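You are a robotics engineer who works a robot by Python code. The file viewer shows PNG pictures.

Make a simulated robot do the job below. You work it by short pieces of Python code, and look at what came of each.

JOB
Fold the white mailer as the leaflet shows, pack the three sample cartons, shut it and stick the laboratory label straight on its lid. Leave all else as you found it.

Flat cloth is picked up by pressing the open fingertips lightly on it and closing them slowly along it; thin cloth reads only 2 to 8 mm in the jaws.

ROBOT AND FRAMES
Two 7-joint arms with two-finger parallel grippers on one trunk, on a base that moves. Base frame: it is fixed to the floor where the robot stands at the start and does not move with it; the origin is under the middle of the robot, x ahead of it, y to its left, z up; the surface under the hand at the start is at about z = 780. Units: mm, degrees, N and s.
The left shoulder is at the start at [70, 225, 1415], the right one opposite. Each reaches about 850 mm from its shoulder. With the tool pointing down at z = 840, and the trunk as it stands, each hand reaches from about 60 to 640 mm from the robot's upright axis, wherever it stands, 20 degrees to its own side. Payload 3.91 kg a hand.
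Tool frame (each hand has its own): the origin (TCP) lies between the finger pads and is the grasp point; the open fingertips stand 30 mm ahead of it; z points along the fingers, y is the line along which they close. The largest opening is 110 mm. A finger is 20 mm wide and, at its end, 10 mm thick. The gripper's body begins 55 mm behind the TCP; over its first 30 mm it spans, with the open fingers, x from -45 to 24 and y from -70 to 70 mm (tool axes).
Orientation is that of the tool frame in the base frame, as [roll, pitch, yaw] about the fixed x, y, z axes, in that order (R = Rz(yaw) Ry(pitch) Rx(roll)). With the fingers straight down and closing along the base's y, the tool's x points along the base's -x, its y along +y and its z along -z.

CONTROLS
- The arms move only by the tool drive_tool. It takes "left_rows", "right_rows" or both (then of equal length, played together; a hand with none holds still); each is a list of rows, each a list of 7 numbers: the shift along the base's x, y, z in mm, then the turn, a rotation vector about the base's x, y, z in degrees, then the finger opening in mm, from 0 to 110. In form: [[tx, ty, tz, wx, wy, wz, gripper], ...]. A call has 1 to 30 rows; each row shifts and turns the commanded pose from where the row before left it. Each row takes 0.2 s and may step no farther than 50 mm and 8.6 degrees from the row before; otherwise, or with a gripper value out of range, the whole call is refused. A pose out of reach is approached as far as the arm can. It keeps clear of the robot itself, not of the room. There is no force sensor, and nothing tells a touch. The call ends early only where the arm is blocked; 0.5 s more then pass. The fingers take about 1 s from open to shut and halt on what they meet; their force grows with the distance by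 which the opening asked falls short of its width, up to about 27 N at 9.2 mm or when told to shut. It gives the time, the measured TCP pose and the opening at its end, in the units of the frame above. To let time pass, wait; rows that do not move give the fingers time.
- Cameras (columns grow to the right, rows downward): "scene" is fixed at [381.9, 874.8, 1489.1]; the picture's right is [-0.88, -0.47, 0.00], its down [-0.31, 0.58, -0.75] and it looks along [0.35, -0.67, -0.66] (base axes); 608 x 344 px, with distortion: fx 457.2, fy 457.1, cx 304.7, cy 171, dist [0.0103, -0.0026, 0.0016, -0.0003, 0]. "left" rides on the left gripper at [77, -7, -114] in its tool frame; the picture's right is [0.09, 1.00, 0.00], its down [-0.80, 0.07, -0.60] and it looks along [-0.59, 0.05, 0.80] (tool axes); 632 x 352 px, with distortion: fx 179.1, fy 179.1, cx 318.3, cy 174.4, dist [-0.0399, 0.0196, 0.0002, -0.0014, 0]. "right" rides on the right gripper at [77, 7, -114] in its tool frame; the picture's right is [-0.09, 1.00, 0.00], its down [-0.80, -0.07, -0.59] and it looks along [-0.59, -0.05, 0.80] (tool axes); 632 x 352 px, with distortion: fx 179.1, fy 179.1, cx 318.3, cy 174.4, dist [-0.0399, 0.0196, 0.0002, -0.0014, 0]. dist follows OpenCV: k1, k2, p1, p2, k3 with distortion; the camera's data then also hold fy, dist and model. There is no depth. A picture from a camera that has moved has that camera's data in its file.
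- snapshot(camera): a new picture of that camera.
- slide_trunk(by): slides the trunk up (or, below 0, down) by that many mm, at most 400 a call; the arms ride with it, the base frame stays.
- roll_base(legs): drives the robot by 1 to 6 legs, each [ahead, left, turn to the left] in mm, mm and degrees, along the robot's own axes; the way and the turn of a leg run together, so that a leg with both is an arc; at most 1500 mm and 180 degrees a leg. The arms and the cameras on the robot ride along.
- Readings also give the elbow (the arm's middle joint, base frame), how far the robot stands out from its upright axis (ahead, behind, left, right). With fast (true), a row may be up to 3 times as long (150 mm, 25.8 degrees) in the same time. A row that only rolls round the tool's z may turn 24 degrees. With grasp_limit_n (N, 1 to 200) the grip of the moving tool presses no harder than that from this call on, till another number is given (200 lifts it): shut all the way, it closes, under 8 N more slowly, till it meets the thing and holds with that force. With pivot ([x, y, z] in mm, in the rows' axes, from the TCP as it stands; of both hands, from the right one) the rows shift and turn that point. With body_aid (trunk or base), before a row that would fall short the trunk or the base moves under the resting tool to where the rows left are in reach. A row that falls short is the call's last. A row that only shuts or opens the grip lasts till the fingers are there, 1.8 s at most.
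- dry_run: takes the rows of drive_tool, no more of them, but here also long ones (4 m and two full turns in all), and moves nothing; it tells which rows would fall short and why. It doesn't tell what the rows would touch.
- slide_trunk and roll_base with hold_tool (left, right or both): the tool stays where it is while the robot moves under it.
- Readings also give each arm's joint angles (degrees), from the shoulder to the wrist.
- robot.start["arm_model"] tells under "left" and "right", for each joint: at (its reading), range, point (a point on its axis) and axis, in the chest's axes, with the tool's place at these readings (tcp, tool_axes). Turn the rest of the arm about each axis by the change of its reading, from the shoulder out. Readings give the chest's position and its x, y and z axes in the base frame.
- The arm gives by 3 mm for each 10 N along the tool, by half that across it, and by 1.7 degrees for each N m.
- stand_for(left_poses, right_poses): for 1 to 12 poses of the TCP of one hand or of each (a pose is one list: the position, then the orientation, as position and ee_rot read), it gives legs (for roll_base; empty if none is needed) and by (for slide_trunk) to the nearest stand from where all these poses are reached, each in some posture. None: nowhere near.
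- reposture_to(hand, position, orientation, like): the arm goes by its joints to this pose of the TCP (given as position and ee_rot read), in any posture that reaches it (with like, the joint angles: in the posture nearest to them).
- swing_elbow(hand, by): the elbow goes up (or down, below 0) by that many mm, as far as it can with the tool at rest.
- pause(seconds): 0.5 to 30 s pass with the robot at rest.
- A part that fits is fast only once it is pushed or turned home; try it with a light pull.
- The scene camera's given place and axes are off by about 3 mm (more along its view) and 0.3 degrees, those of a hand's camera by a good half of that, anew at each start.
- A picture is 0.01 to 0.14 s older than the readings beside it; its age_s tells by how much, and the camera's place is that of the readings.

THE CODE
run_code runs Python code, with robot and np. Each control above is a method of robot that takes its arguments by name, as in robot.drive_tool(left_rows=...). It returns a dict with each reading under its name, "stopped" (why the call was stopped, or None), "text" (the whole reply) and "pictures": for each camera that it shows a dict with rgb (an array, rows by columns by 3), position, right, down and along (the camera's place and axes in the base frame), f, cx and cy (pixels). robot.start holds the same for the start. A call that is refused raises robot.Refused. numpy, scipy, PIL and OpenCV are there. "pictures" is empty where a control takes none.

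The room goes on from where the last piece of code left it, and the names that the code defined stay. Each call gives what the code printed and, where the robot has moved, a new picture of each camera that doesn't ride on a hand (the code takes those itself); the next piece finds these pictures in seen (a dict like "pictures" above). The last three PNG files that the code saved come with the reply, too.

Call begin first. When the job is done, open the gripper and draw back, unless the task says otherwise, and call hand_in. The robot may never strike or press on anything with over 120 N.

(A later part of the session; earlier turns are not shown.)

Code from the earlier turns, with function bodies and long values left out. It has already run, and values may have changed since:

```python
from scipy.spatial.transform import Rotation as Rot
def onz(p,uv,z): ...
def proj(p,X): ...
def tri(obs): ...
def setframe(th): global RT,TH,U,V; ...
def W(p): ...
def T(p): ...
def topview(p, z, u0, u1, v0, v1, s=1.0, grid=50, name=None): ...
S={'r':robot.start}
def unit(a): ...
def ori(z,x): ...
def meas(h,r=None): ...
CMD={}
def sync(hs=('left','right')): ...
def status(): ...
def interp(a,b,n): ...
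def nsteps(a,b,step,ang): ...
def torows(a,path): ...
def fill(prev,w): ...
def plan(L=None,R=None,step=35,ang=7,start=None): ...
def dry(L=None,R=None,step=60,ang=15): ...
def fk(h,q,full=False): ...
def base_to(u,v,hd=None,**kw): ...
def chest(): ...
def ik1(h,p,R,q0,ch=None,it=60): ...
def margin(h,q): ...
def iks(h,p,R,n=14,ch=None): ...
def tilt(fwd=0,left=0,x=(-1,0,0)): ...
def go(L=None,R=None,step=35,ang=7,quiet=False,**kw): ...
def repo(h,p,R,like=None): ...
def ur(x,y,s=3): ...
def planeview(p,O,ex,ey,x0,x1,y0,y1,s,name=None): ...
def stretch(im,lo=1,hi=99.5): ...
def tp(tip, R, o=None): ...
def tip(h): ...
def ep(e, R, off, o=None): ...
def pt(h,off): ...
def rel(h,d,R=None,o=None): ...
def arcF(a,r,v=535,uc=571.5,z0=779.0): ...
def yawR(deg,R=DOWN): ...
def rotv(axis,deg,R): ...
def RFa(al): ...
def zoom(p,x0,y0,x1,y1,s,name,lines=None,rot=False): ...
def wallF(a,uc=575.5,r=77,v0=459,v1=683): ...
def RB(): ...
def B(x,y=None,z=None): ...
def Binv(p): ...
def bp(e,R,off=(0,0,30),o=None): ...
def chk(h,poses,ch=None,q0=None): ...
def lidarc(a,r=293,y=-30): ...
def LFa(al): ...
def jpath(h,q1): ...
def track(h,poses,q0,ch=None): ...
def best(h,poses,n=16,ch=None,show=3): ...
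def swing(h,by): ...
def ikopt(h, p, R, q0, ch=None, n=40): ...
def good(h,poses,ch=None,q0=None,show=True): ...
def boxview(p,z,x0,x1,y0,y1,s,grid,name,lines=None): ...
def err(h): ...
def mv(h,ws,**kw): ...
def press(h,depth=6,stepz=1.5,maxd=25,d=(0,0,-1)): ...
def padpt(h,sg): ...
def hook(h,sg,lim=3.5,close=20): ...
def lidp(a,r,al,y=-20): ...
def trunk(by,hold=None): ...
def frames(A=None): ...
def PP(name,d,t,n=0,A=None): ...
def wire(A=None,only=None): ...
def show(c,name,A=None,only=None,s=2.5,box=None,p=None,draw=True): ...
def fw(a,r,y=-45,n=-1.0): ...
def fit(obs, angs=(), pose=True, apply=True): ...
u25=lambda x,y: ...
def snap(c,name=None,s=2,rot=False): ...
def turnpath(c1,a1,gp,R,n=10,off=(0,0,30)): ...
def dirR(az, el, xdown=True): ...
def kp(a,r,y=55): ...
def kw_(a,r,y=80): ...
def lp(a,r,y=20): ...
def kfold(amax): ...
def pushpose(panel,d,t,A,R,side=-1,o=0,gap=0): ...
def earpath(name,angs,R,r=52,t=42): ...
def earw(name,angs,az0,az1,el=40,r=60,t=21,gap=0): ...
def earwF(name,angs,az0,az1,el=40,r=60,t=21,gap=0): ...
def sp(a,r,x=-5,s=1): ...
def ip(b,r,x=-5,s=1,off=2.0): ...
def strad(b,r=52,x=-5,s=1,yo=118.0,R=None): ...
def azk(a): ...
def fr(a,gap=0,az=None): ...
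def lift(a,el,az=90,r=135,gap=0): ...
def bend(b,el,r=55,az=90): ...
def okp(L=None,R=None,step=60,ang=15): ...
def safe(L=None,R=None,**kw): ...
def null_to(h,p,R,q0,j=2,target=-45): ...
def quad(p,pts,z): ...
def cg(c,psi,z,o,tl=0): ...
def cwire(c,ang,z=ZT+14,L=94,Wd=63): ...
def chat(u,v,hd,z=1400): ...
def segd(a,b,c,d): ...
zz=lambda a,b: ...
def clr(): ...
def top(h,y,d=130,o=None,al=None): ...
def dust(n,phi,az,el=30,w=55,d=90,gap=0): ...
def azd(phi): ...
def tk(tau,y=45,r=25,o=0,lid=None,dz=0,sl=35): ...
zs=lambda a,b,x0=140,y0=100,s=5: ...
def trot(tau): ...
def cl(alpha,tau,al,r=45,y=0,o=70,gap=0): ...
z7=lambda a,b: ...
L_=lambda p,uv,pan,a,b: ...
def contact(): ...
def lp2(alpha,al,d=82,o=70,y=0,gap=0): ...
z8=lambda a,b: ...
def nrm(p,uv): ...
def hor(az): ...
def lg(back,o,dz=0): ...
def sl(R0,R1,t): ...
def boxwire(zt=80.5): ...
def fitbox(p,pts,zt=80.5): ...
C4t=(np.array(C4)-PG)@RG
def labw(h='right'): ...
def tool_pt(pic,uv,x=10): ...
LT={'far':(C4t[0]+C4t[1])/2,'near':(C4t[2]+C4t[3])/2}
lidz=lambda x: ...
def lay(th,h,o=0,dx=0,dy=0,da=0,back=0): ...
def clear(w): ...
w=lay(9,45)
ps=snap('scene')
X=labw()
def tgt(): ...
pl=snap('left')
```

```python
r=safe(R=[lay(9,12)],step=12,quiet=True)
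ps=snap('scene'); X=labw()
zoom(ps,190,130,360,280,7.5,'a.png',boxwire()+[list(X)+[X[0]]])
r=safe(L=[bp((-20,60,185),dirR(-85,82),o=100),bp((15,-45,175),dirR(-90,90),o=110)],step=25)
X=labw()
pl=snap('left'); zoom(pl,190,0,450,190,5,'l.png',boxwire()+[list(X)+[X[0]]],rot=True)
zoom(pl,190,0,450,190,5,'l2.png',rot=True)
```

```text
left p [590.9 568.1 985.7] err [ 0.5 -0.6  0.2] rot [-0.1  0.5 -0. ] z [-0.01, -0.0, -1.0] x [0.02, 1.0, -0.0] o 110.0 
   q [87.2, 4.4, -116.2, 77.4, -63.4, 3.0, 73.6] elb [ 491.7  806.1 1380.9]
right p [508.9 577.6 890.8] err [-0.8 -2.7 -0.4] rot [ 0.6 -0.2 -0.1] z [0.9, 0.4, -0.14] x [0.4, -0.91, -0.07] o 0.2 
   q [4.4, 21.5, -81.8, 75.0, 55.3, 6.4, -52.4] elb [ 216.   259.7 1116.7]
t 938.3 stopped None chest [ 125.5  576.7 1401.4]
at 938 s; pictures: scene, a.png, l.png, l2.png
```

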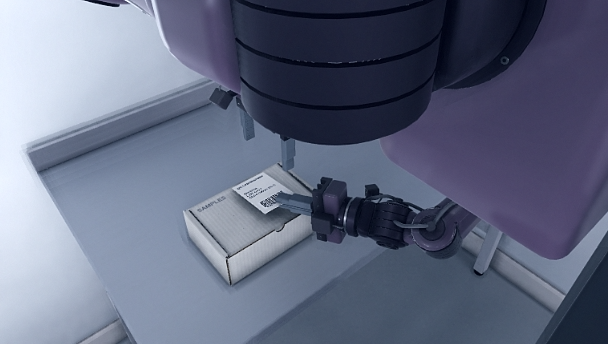

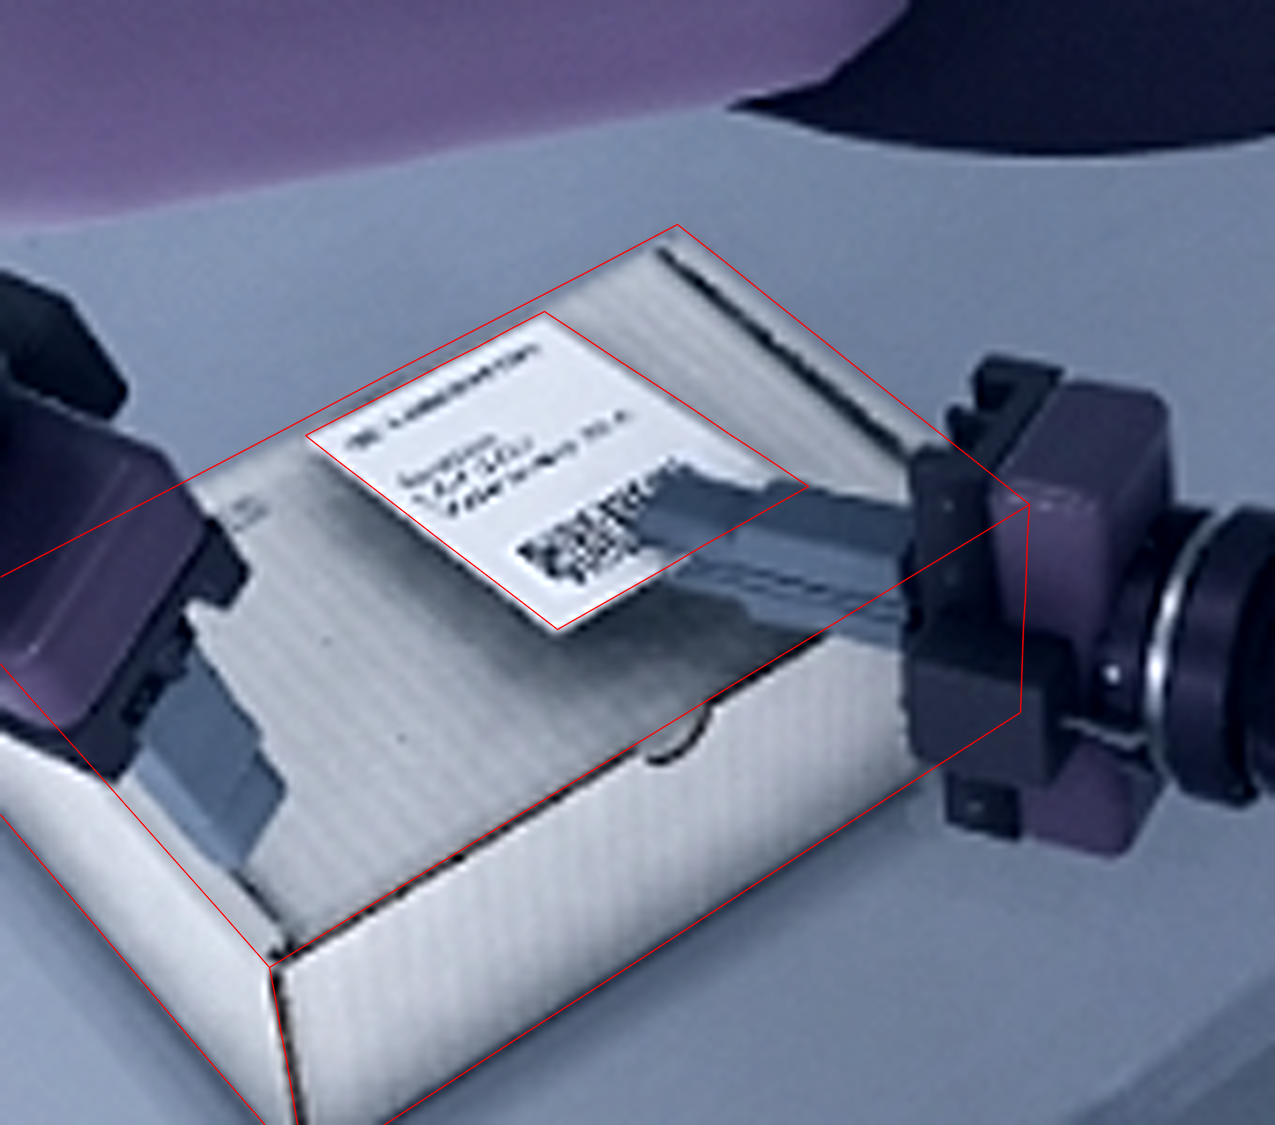

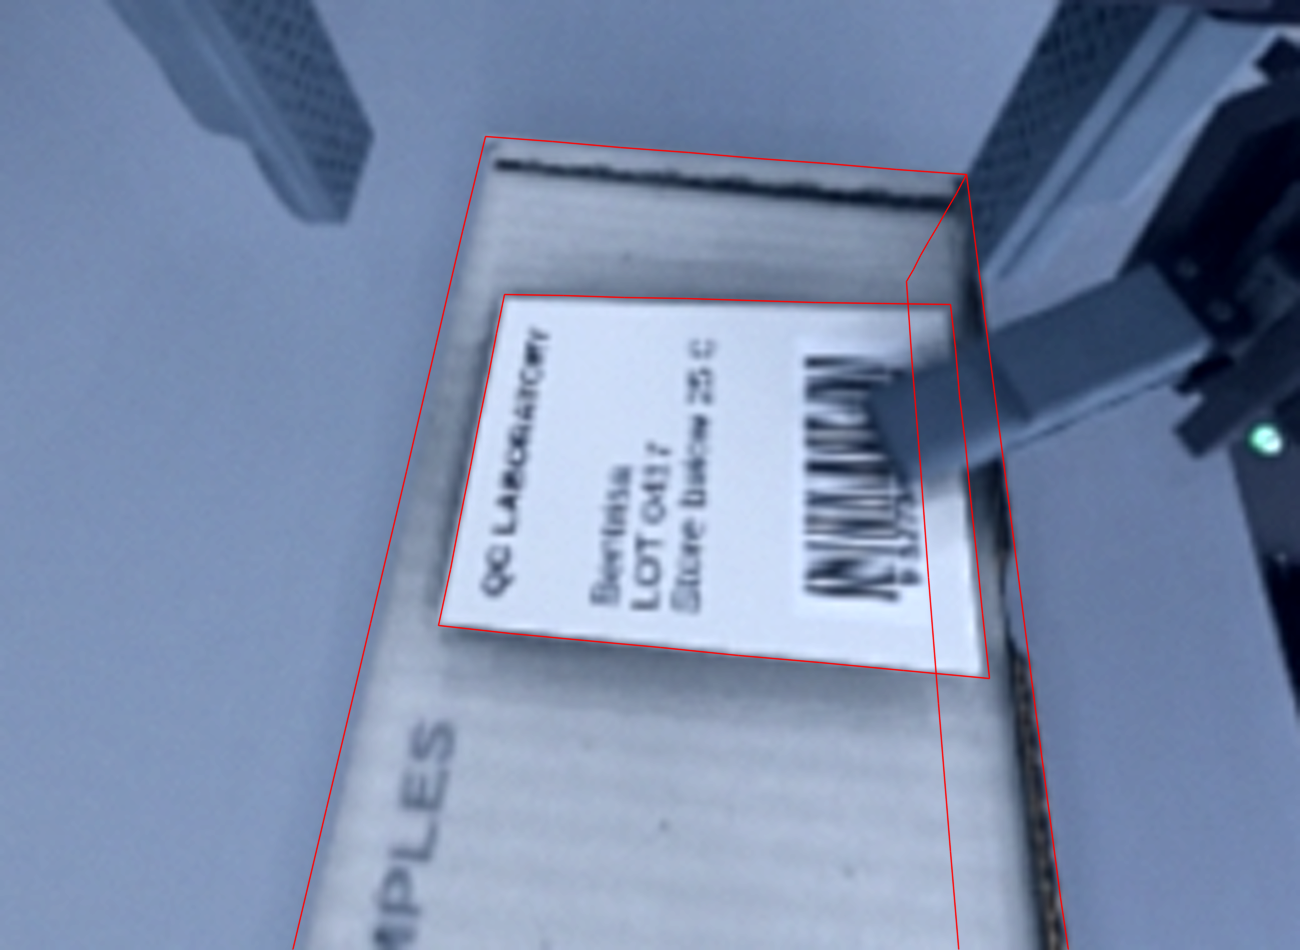

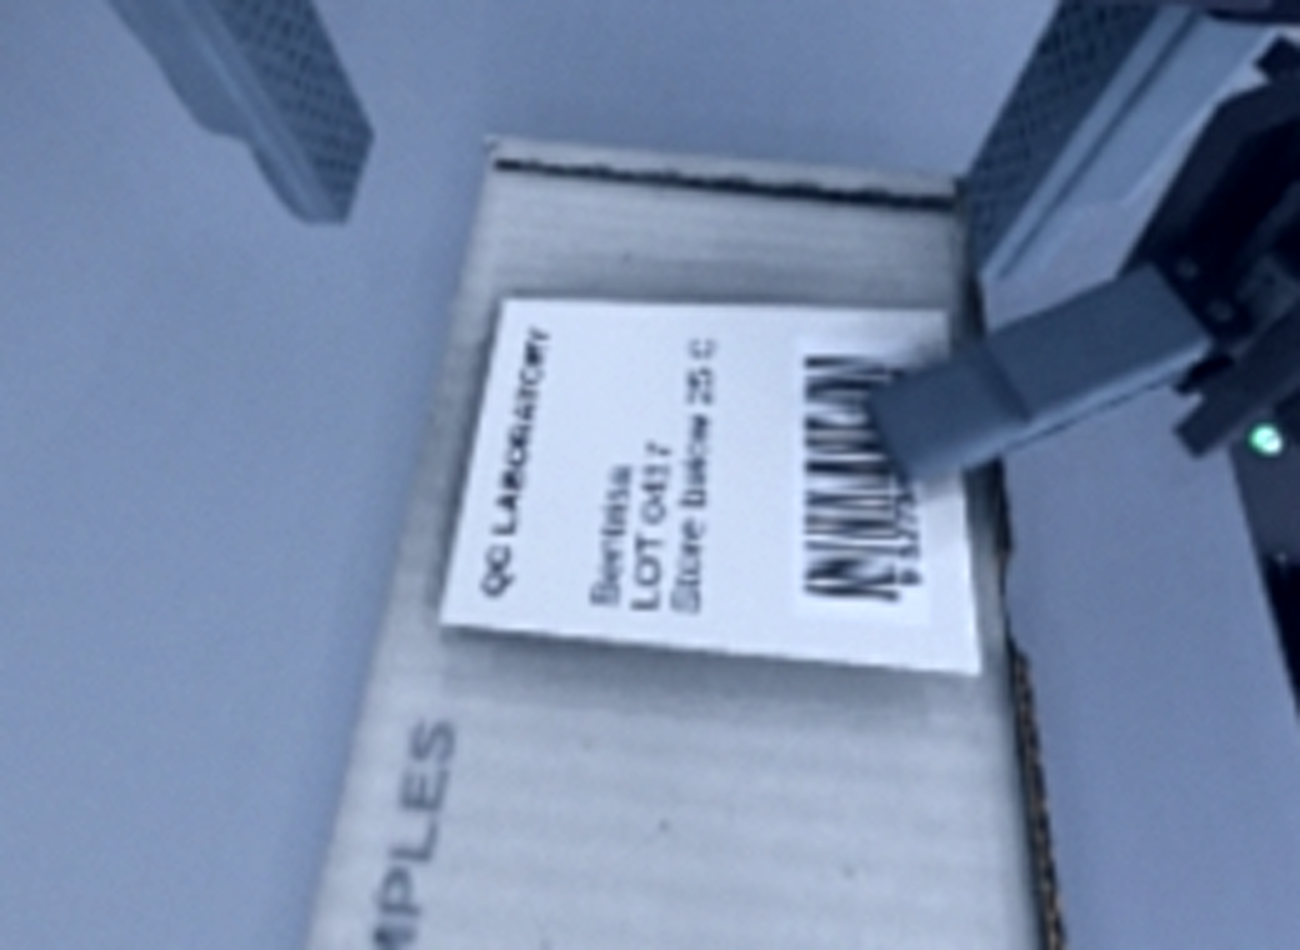

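```python
def labinfo():
    X=np.array([Binv(x) for x in labw()]); a=(X[0]+X[1]-X[2]-X[3])/2
    print('label corners(box)',np.round(X,1).tolist(),'yaw',round(np.degrees(np.arctan2(a[1],a[0])),2),'pitch',round(np.degrees(np.arctan2(-a[2],np.hypot(*a[:2]))),2),'far mid',(X[0]+X[1])/2)
labinfo()
r=safe(R=[lay(8.7,3.5,dx=1.5,dy=2.5)],step=4)
labinfo(); X=labw()
pl=snap('left'); zoom(pl,190,0,450,190,5,'l.png',[tgt()],rot=True)
pr=snap('right'); zoom(pr,220,0,420,200,5,'r.png')
```

```text
label corners(box) [[56.8, 16.2, 91.6], [56.9, -61.5, 90.9], [-57.0, -61.6, 108.6], [-56.7, 16.3, 109.3]] yaw 0.02 pitch 8.84 far mid [ 56.8 -22.6  91.3]
left p [590.  567.9 985. ] err [-0.4 -0.7 -0.5] rot [ 0.3  0.1 -0. ] z [-0.0, 0.01, -1.0] x [0.02, 1.0, 0.01] o 110.0 
   q [87.2, 4.2, -116.4, 77.3, -63.6, 2.7, 73.7] elb [ 492.3  803.9 1375.5]
right p [511.3 582.9 881.9] err [ 0.1  0.2 -0.2] rot [ 0.1 -0.2 -0.2] z [0.91, 0.4, -0.13] x [0.4, -0.92, -0.06] o 0.2 
   q [4.4, 19.3, -81.4, 71.4, 55.2, 7.7, -51.8] elb [ 214.6  272.  1111. ]
t 939.7 stopped None chest [ 124.3  577.7 1401.2]
label corners(box) [[59.3, 21.2, 83.0], [59.2, -56.6, 82.8], [-54.7, -56.3, 99.9], [-54.3, 21.6, 100.0]] yaw -0.15 pitch 8.54 far mid [ 59.2 -17.7  82.9]
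at 940 s; pictures: scene, l.png, r.png
```

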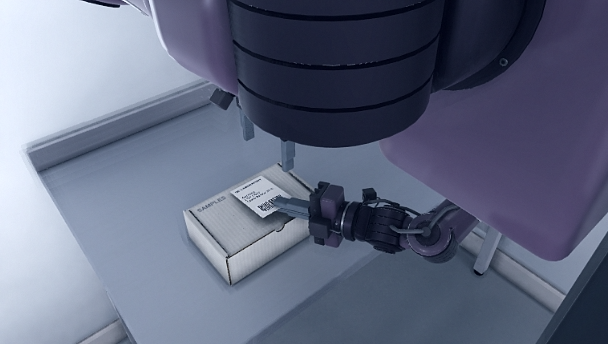

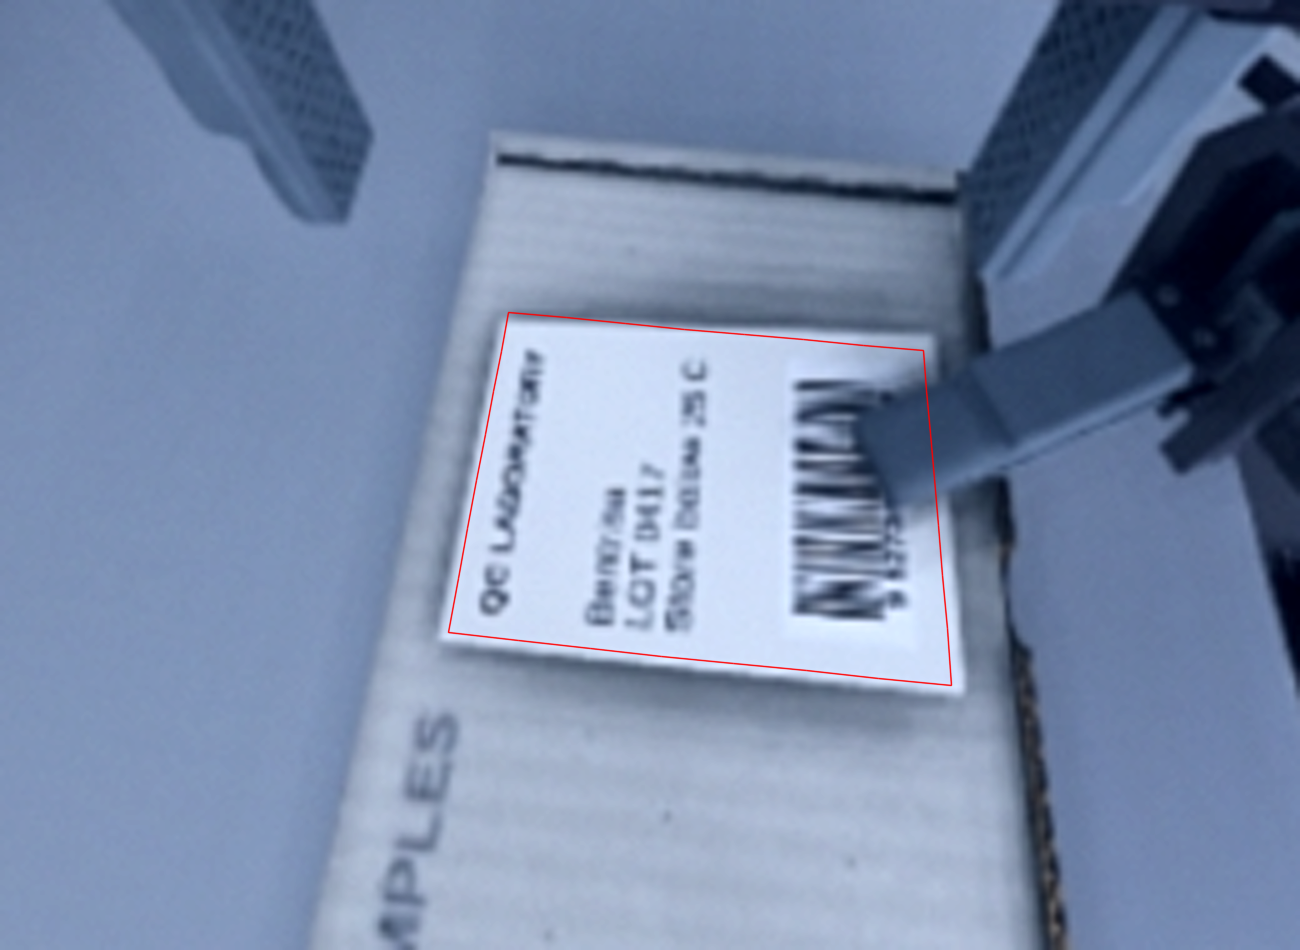

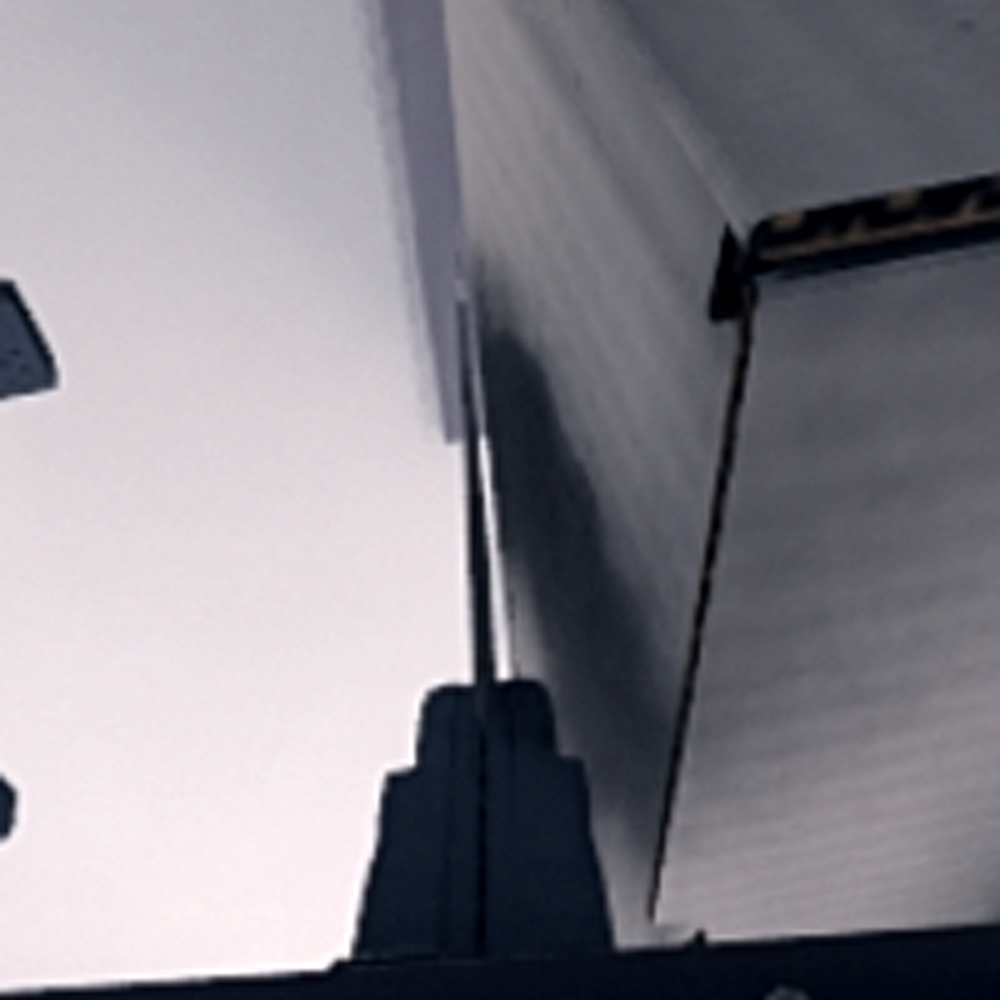

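```python
RP=dirR(-90,90)
r=safe(L=[bp((35,-30,150),RP,o=0),bp((50,-20,105),RP,o=0)],step=14)
labinfo(); print('left tip',Binv(tip('left')))
X=labw()
pl=snap('left'); zoom(pl,150,0,470,210,4,'l.png',[tgt()],rot=True)
pr=snap('right'); zoom(pr,220,0,420,200,5,'r.png')
ps=snap('scene'); zoom(ps,190,130,360,280,7.5,'a.png',[tgt()])
```

```text
left p [625.8 592.9 916.7] err [-0.  -0.1  1.2] rot [ 0.2  0.2 -0.1] z [-0.0, 0.0, -1.0] x [0.02, 1.0, 0.0] o 0.0 
   q [79.3, 1.3, -121.4, 61.1, -57.2, 5.0, 63.4] elb [ 483.3  792.7 1334. ]
right p [511.7 581.7 882.4] err [ 0.6 -1.1  0.3] rot [ 0.1 -0.1 -0.2] z [0.91, 0.4, -0.14] x [0.4, -0.92, -0.06] o 0.2 
   q [4.3, 19.5, -81.4, 71.6, 55.3, 7.6, -51.9] elb [ 214.6  272.  1111. ]
t 941.7 stopped None chest [ 124.4  577.7 1401.2]
label corners(box) [[59.7, 20.0, 83.3], [59.6, -57.8, 83.1], [-54.2, -57.5, 100.4], [-53.8, 20.4, 100.5]] yaw -0.15 pitch 8.63 far mid [ 59.7 -18.9  83.2]
left tip [ 49.9 -20.  106.2]
at 942 s; pictures: scene, l.png, r.png, a.png
```

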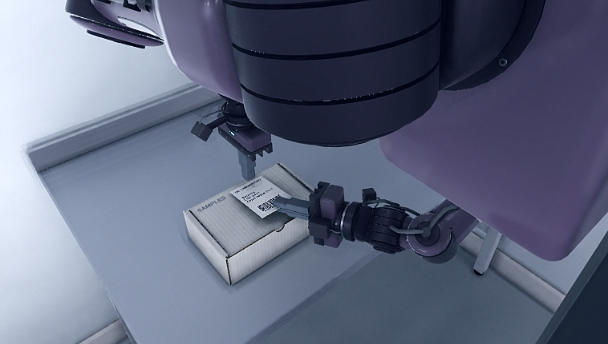

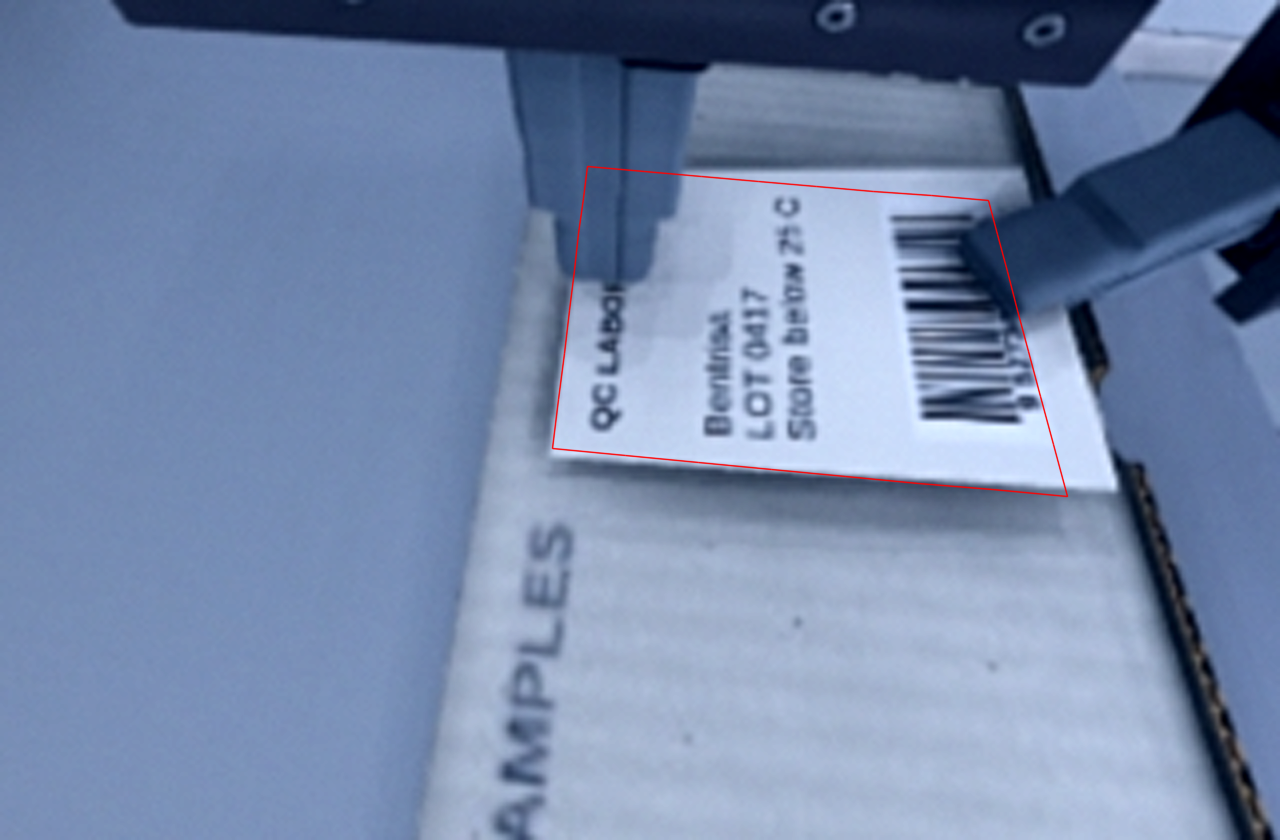

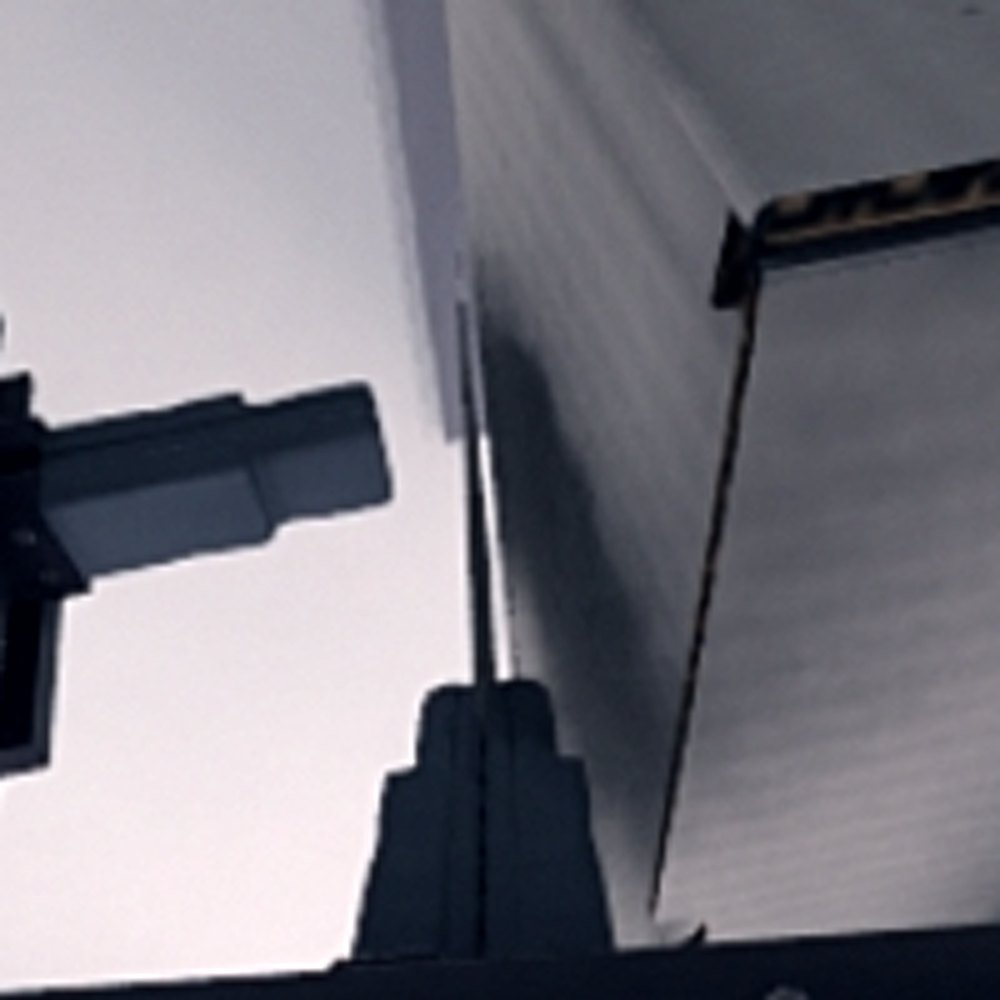

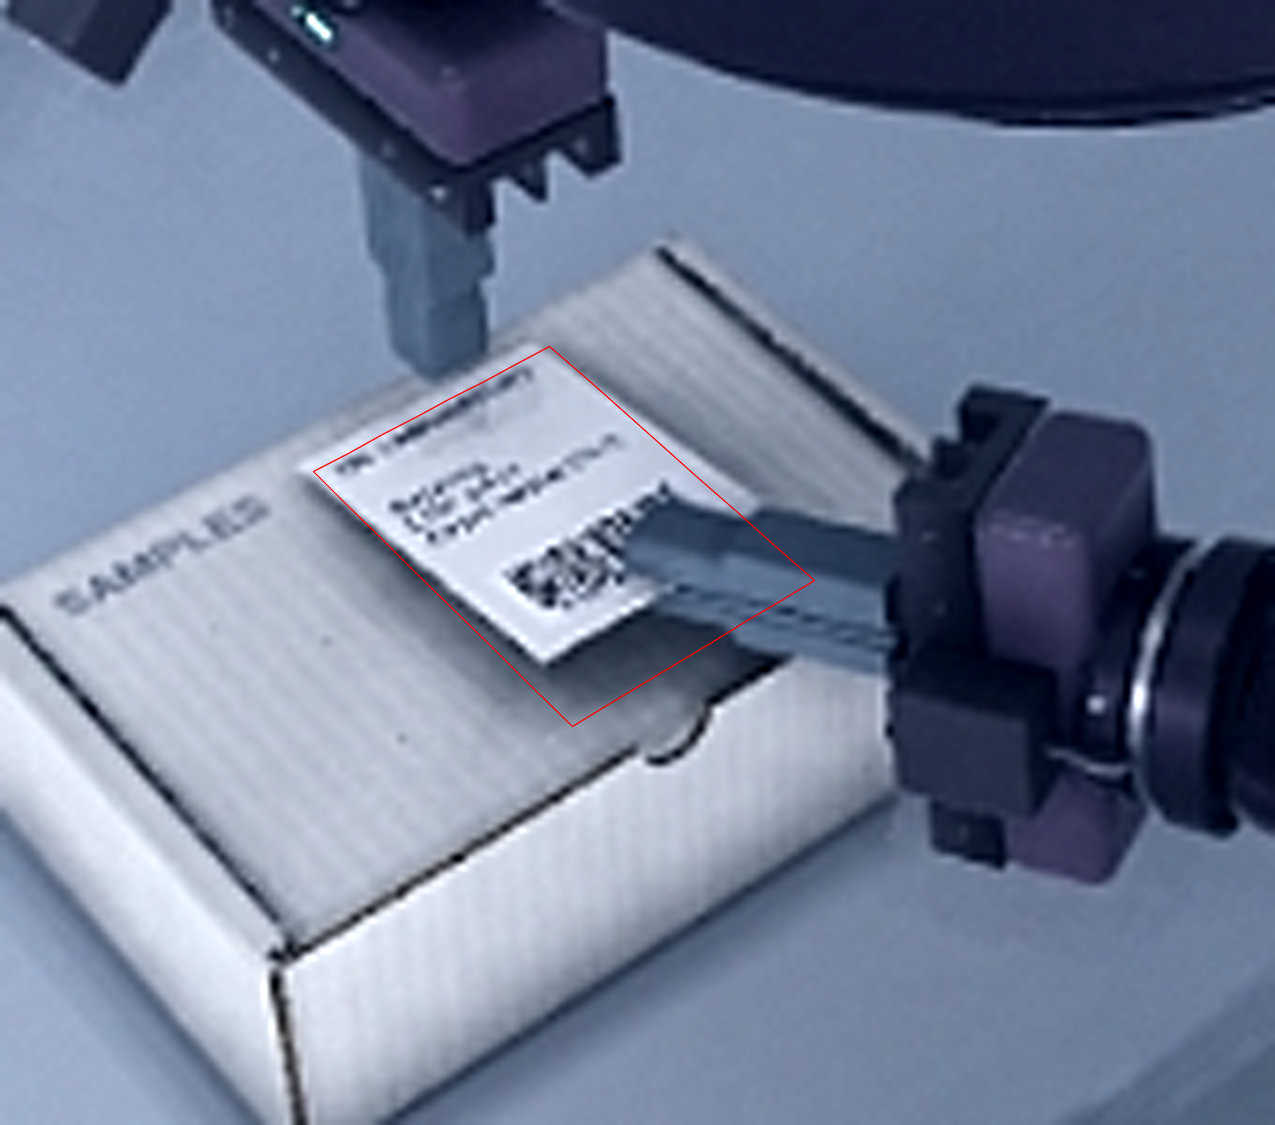

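```python
r=safe(L=[bp((51,-20,87.5),RP,o=0)],R=[lay(8.7,-0.3,dx=0.8,dy=1.8)],step=4)
labinfo(); print('left tip',Binv(tip('left')))
X=labw()
pl=snap('left'); zoom(pl,150,0,470,210,4,'l.png',[tgt()],rot=True)
pr=snap('right'); zoom(pr,260,30,380,170,8,'r.png')
ps=snap('scene'); zoom(ps,190,130,360,280,7.5,'a.png',[tgt()])
```

```text
left p [628.6 590.4 898.5] err [ 1.8 -2.7  0.5] rot [ 0.2  0.2 -0. ] z [-0.0, 0.0, -1.0] x [0.02, 1.0, 0.0] o 0.0 
   q [76.8, -0.4, -122.4, 56.9, -55.9, 5.3, 61.9] elb [ 480.6  783.7 1321.3]
right p [510.4 580.7 878.2] err [-0.  -1.4 -0.1] rot [ 0.1 -0.1 -0.2] z [0.91, 0.4, -0.14] x [0.4, -0.92, -0.06] o 0.2 
   q [4.1, 19.0, -81.3, 70.5, 55.3, 8.2, -51.5] elb [ 211.6  274.8 1110.7]
t 943.1 stopped None chest [ 124.4  577.8 1401.2]
label corners(box) [[58.4, 18.9, 79.1], [58.3, -58.8, 78.9], [-55.5, -58.6, 96.2], [-55.1, 19.3, 96.3]] yaw -0.15 pitch 8.63 far mid [ 58.4 -19.9  79. ]
left tip [ 52.7 -22.5  88. ]
at 943 s; pictures: scene, l.png, r.png, a.png
```

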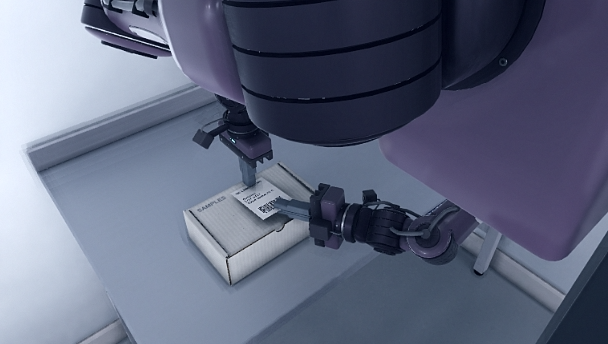

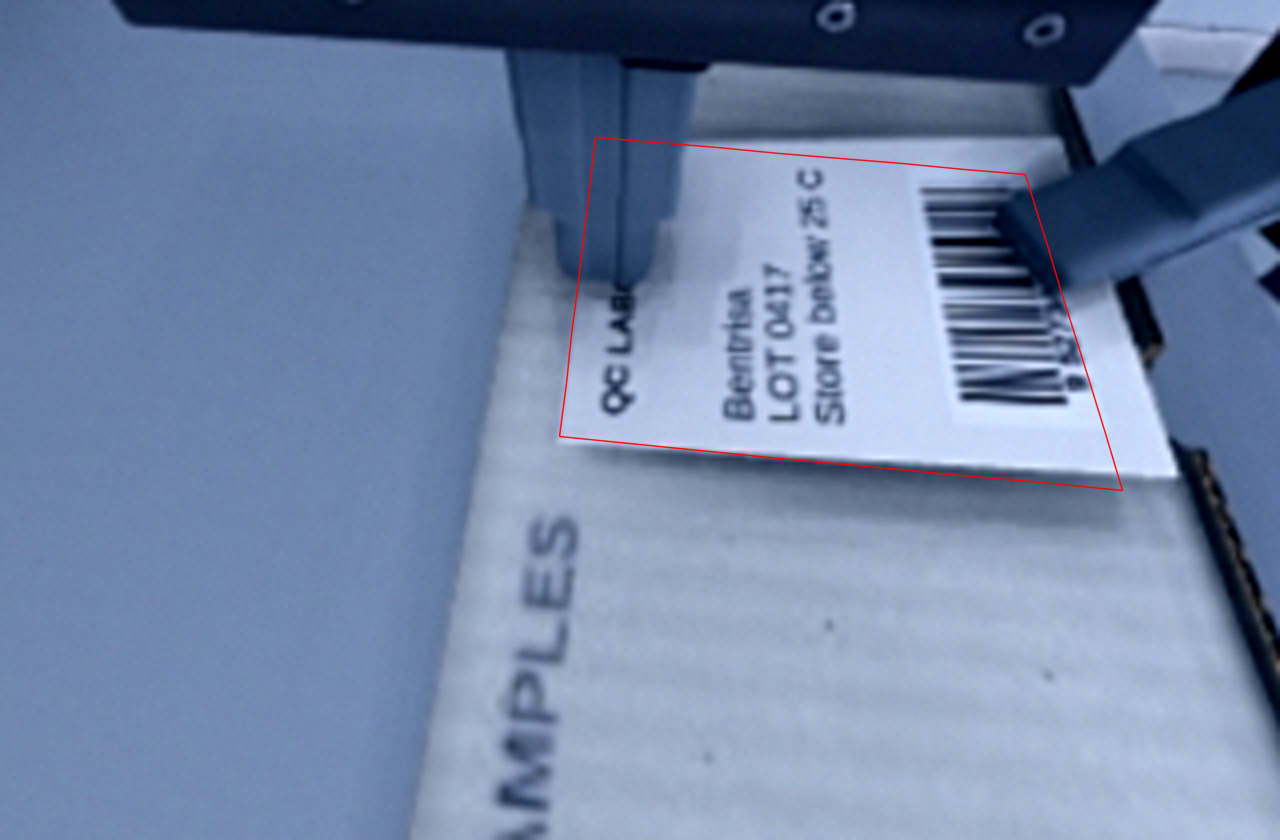

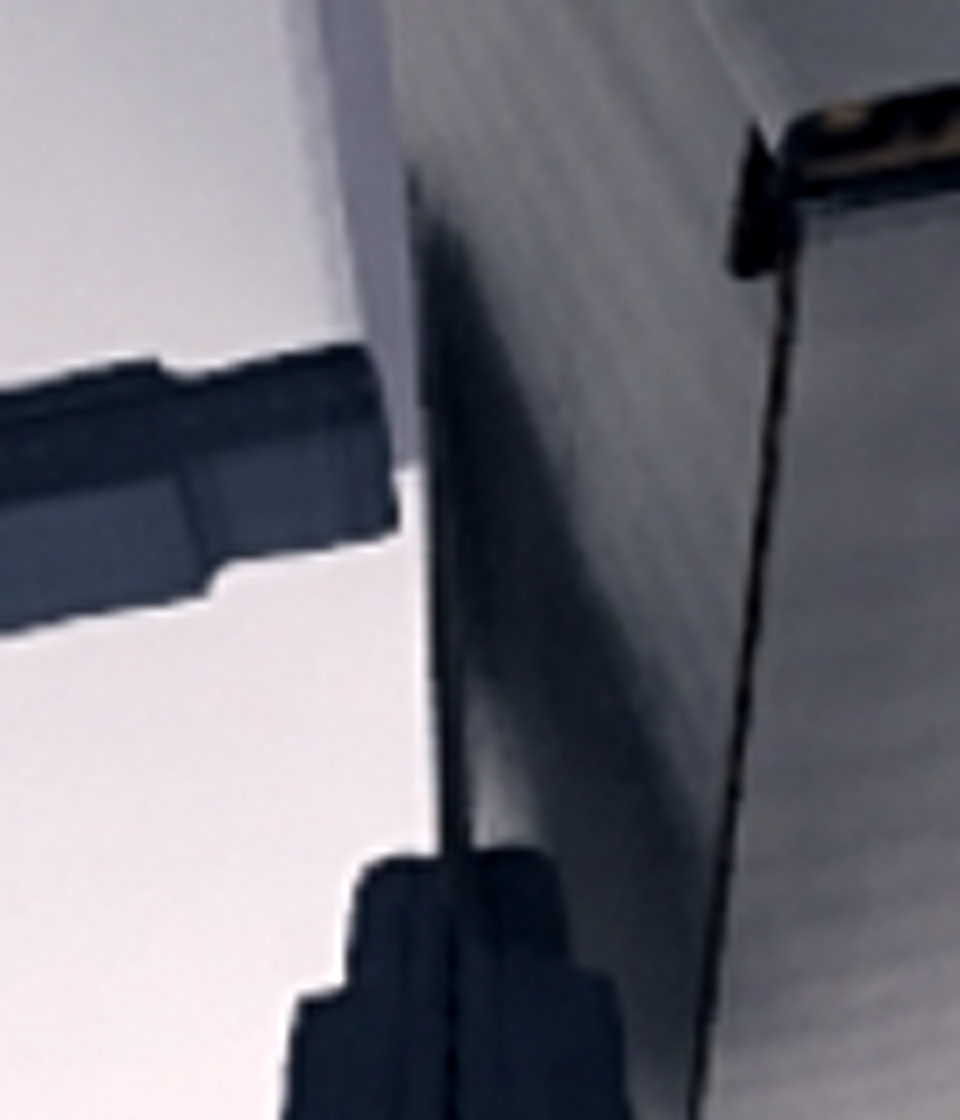

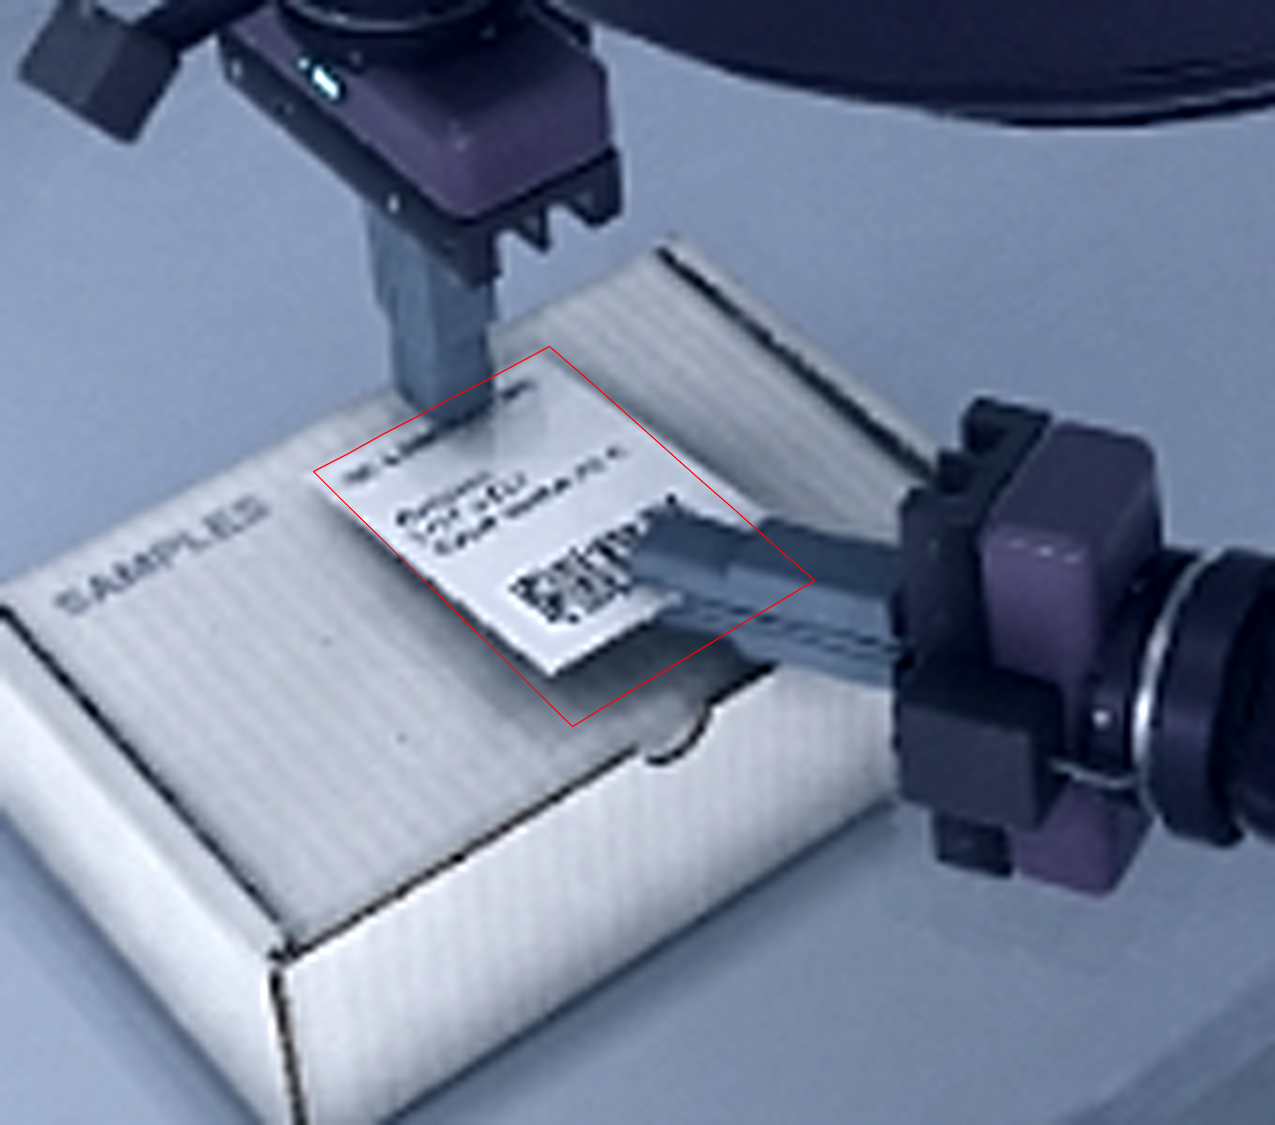

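```python
r=safe(L=[bp((50.5,-20,80.3),RP,o=0)],step=2.5)
labinfo(); print('left tip',Binv(tip('left')))
pl=snap('left'); zoom(pl,150,0,470,210,4,'l.png',[tgt()],rot=True)
pr=snap('right'); zoom(pr,260,30,380,170,8,'r.png')
```

```text
left p [626.  591.1 892. ] err [-0.4 -2.   1.2] rot [ 0.1  0.3 -0.1] z [-0.01, 0.0, -1.0] x [0.02, 1.0, 0.0] o 0.0 
   q [75.9, -1.0, -122.6, 55.6, -55.5, 5.4, 61.5] elb [ 477.   778.5 1320.1]
right p [510.4 580.7 878.3] err [-0.  -1.4  0. ] rot [ 0.  -0.1 -0.1] z [0.91, 0.4, -0.14] x [0.4, -0.92, -0.06] o 0.2 
   q [4.2, 19.0, -81.3, 70.5, 55.3, 8.2, -51.4] elb [ 211.6  274.8 1110.7]
t 944.0 stopped None chest [ 123.9  577.9 1401.3]
label corners(box) [[58.4, 19.1, 79.2], [58.4, -58.6, 79.1], [-55.5, -58.6, 96.3], [-55.2, 19.3, 96.3]] yaw -0.07 pitch 8.59 far mid [ 58.4 -19.8  79.2]
left tip [ 50.  -21.9  81.5]
at 944 s; pictures: scene, l.png, r.png
```

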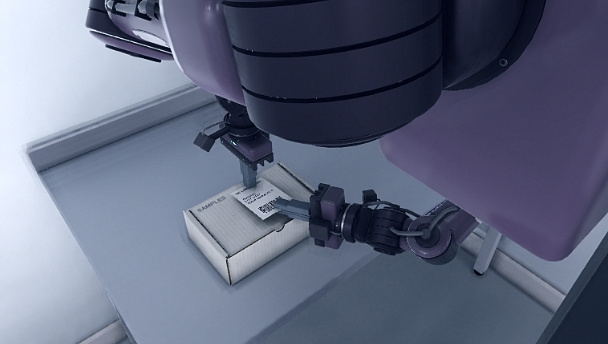

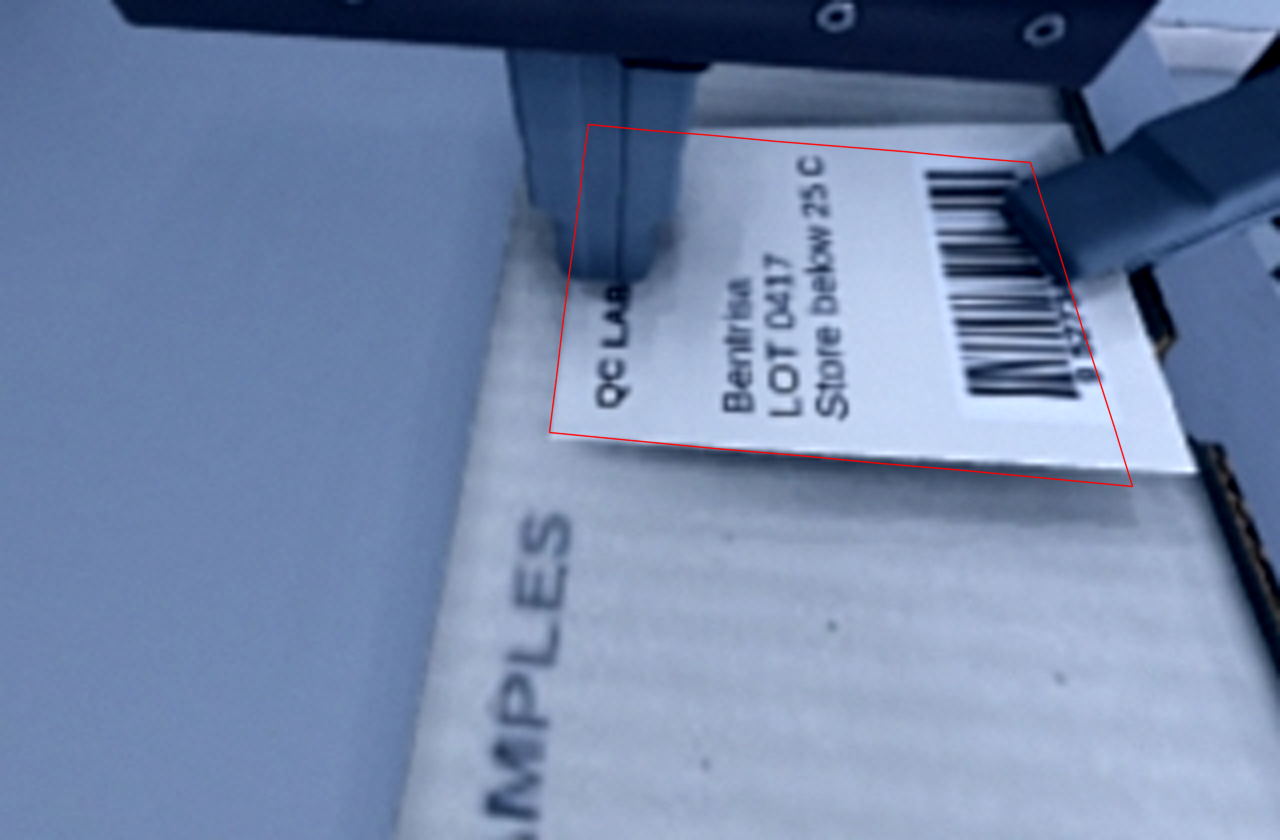

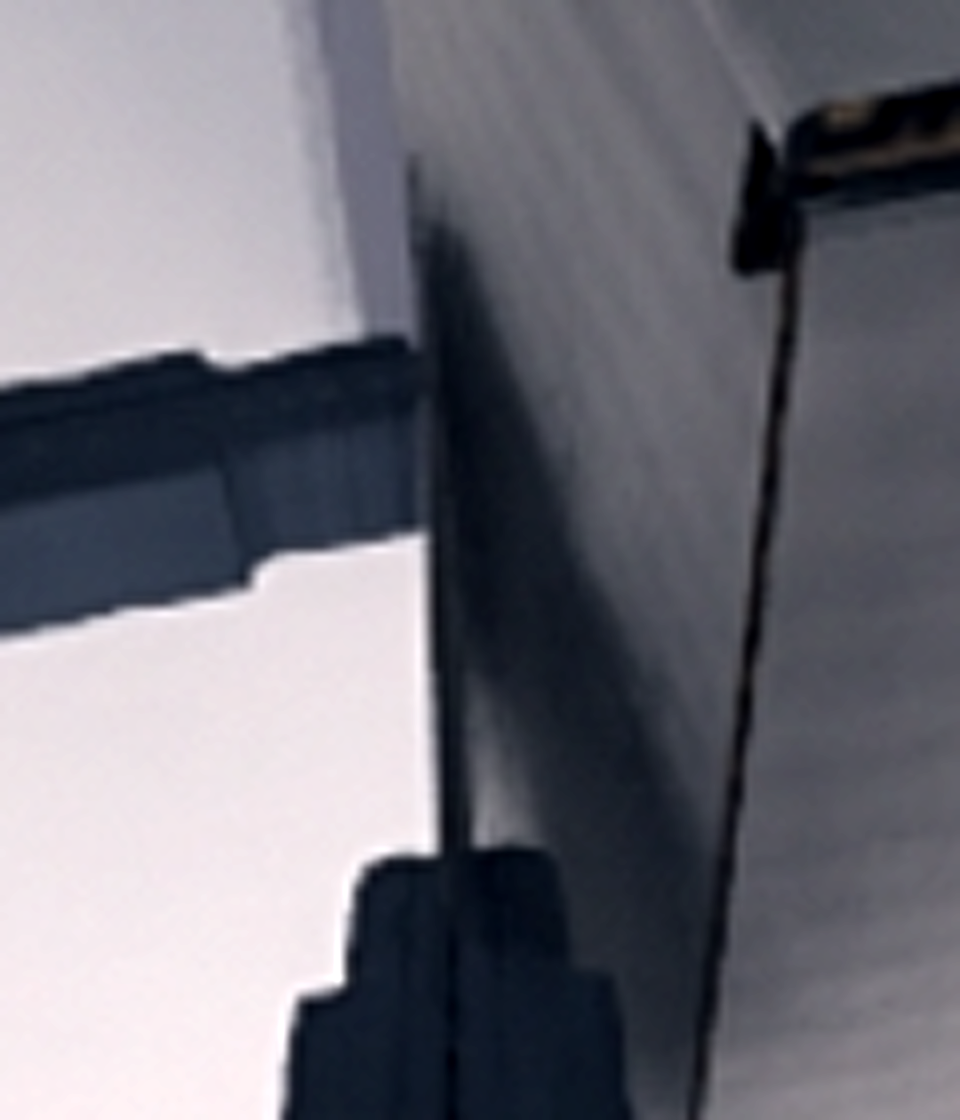

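```python
pR,RR,_=CMD['right']
r=safe(L=[bp((50.5,-20,79.3),RP,o=0)],R=[(pR+[0,0,1.0],RR,5)],step=2.5,quiet=True)
r=robot.pause(seconds=0.5); S['r']=r; status()
labinfo(); print('left tip',Binv(tip('left')))
pl=snap('left'); zoom(pl,150,0,470,210,4,'l.png',[tgt()],rot=True)
pr=snap('right'); zoom(pr,260,30,380,170,8,'r.png')
```

```text
left p [626.2 591.  891.7] err [-0.1 -2.1  1.9] rot [ 0.1  0.3 -0. ] z [-0.01, 0.0, -1.0] x [0.02, 1.0, 0.0] o 0.0 
   q [75.9, -1.0, -122.7, 55.3, -55.5, 5.5, 61.4] elb [ 477.   778.5 1320.1]
right p [509.6 580.3 879.7] err [-0.8 -1.8  0.4] rot [ 0.2  0.1 -0.2] z [0.91, 0.4, -0.14] x [0.4, -0.92, -0.07] o 4.1 
   q [4.3, 19.3, -81.2, 70.9, 55.1, 7.9, -51.5] elb [ 213.   271.9 1114.9]
t 945.2 stopped None chest [ 123.3  577.6 1401.2]
label corners(box) [[57.6, 18.5, 80.3], [57.5, -59.2, 80.1], [-56.3, -59.0, 97.6], [-55.9, 18.9, 97.8]] yaw -0.14 pitch 8.76 far mid [ 57.5 -20.3  80.2]
left tip [ 50.3 -22.   81.2]
at 945 s; pictures: scene, l.png, r.png
```

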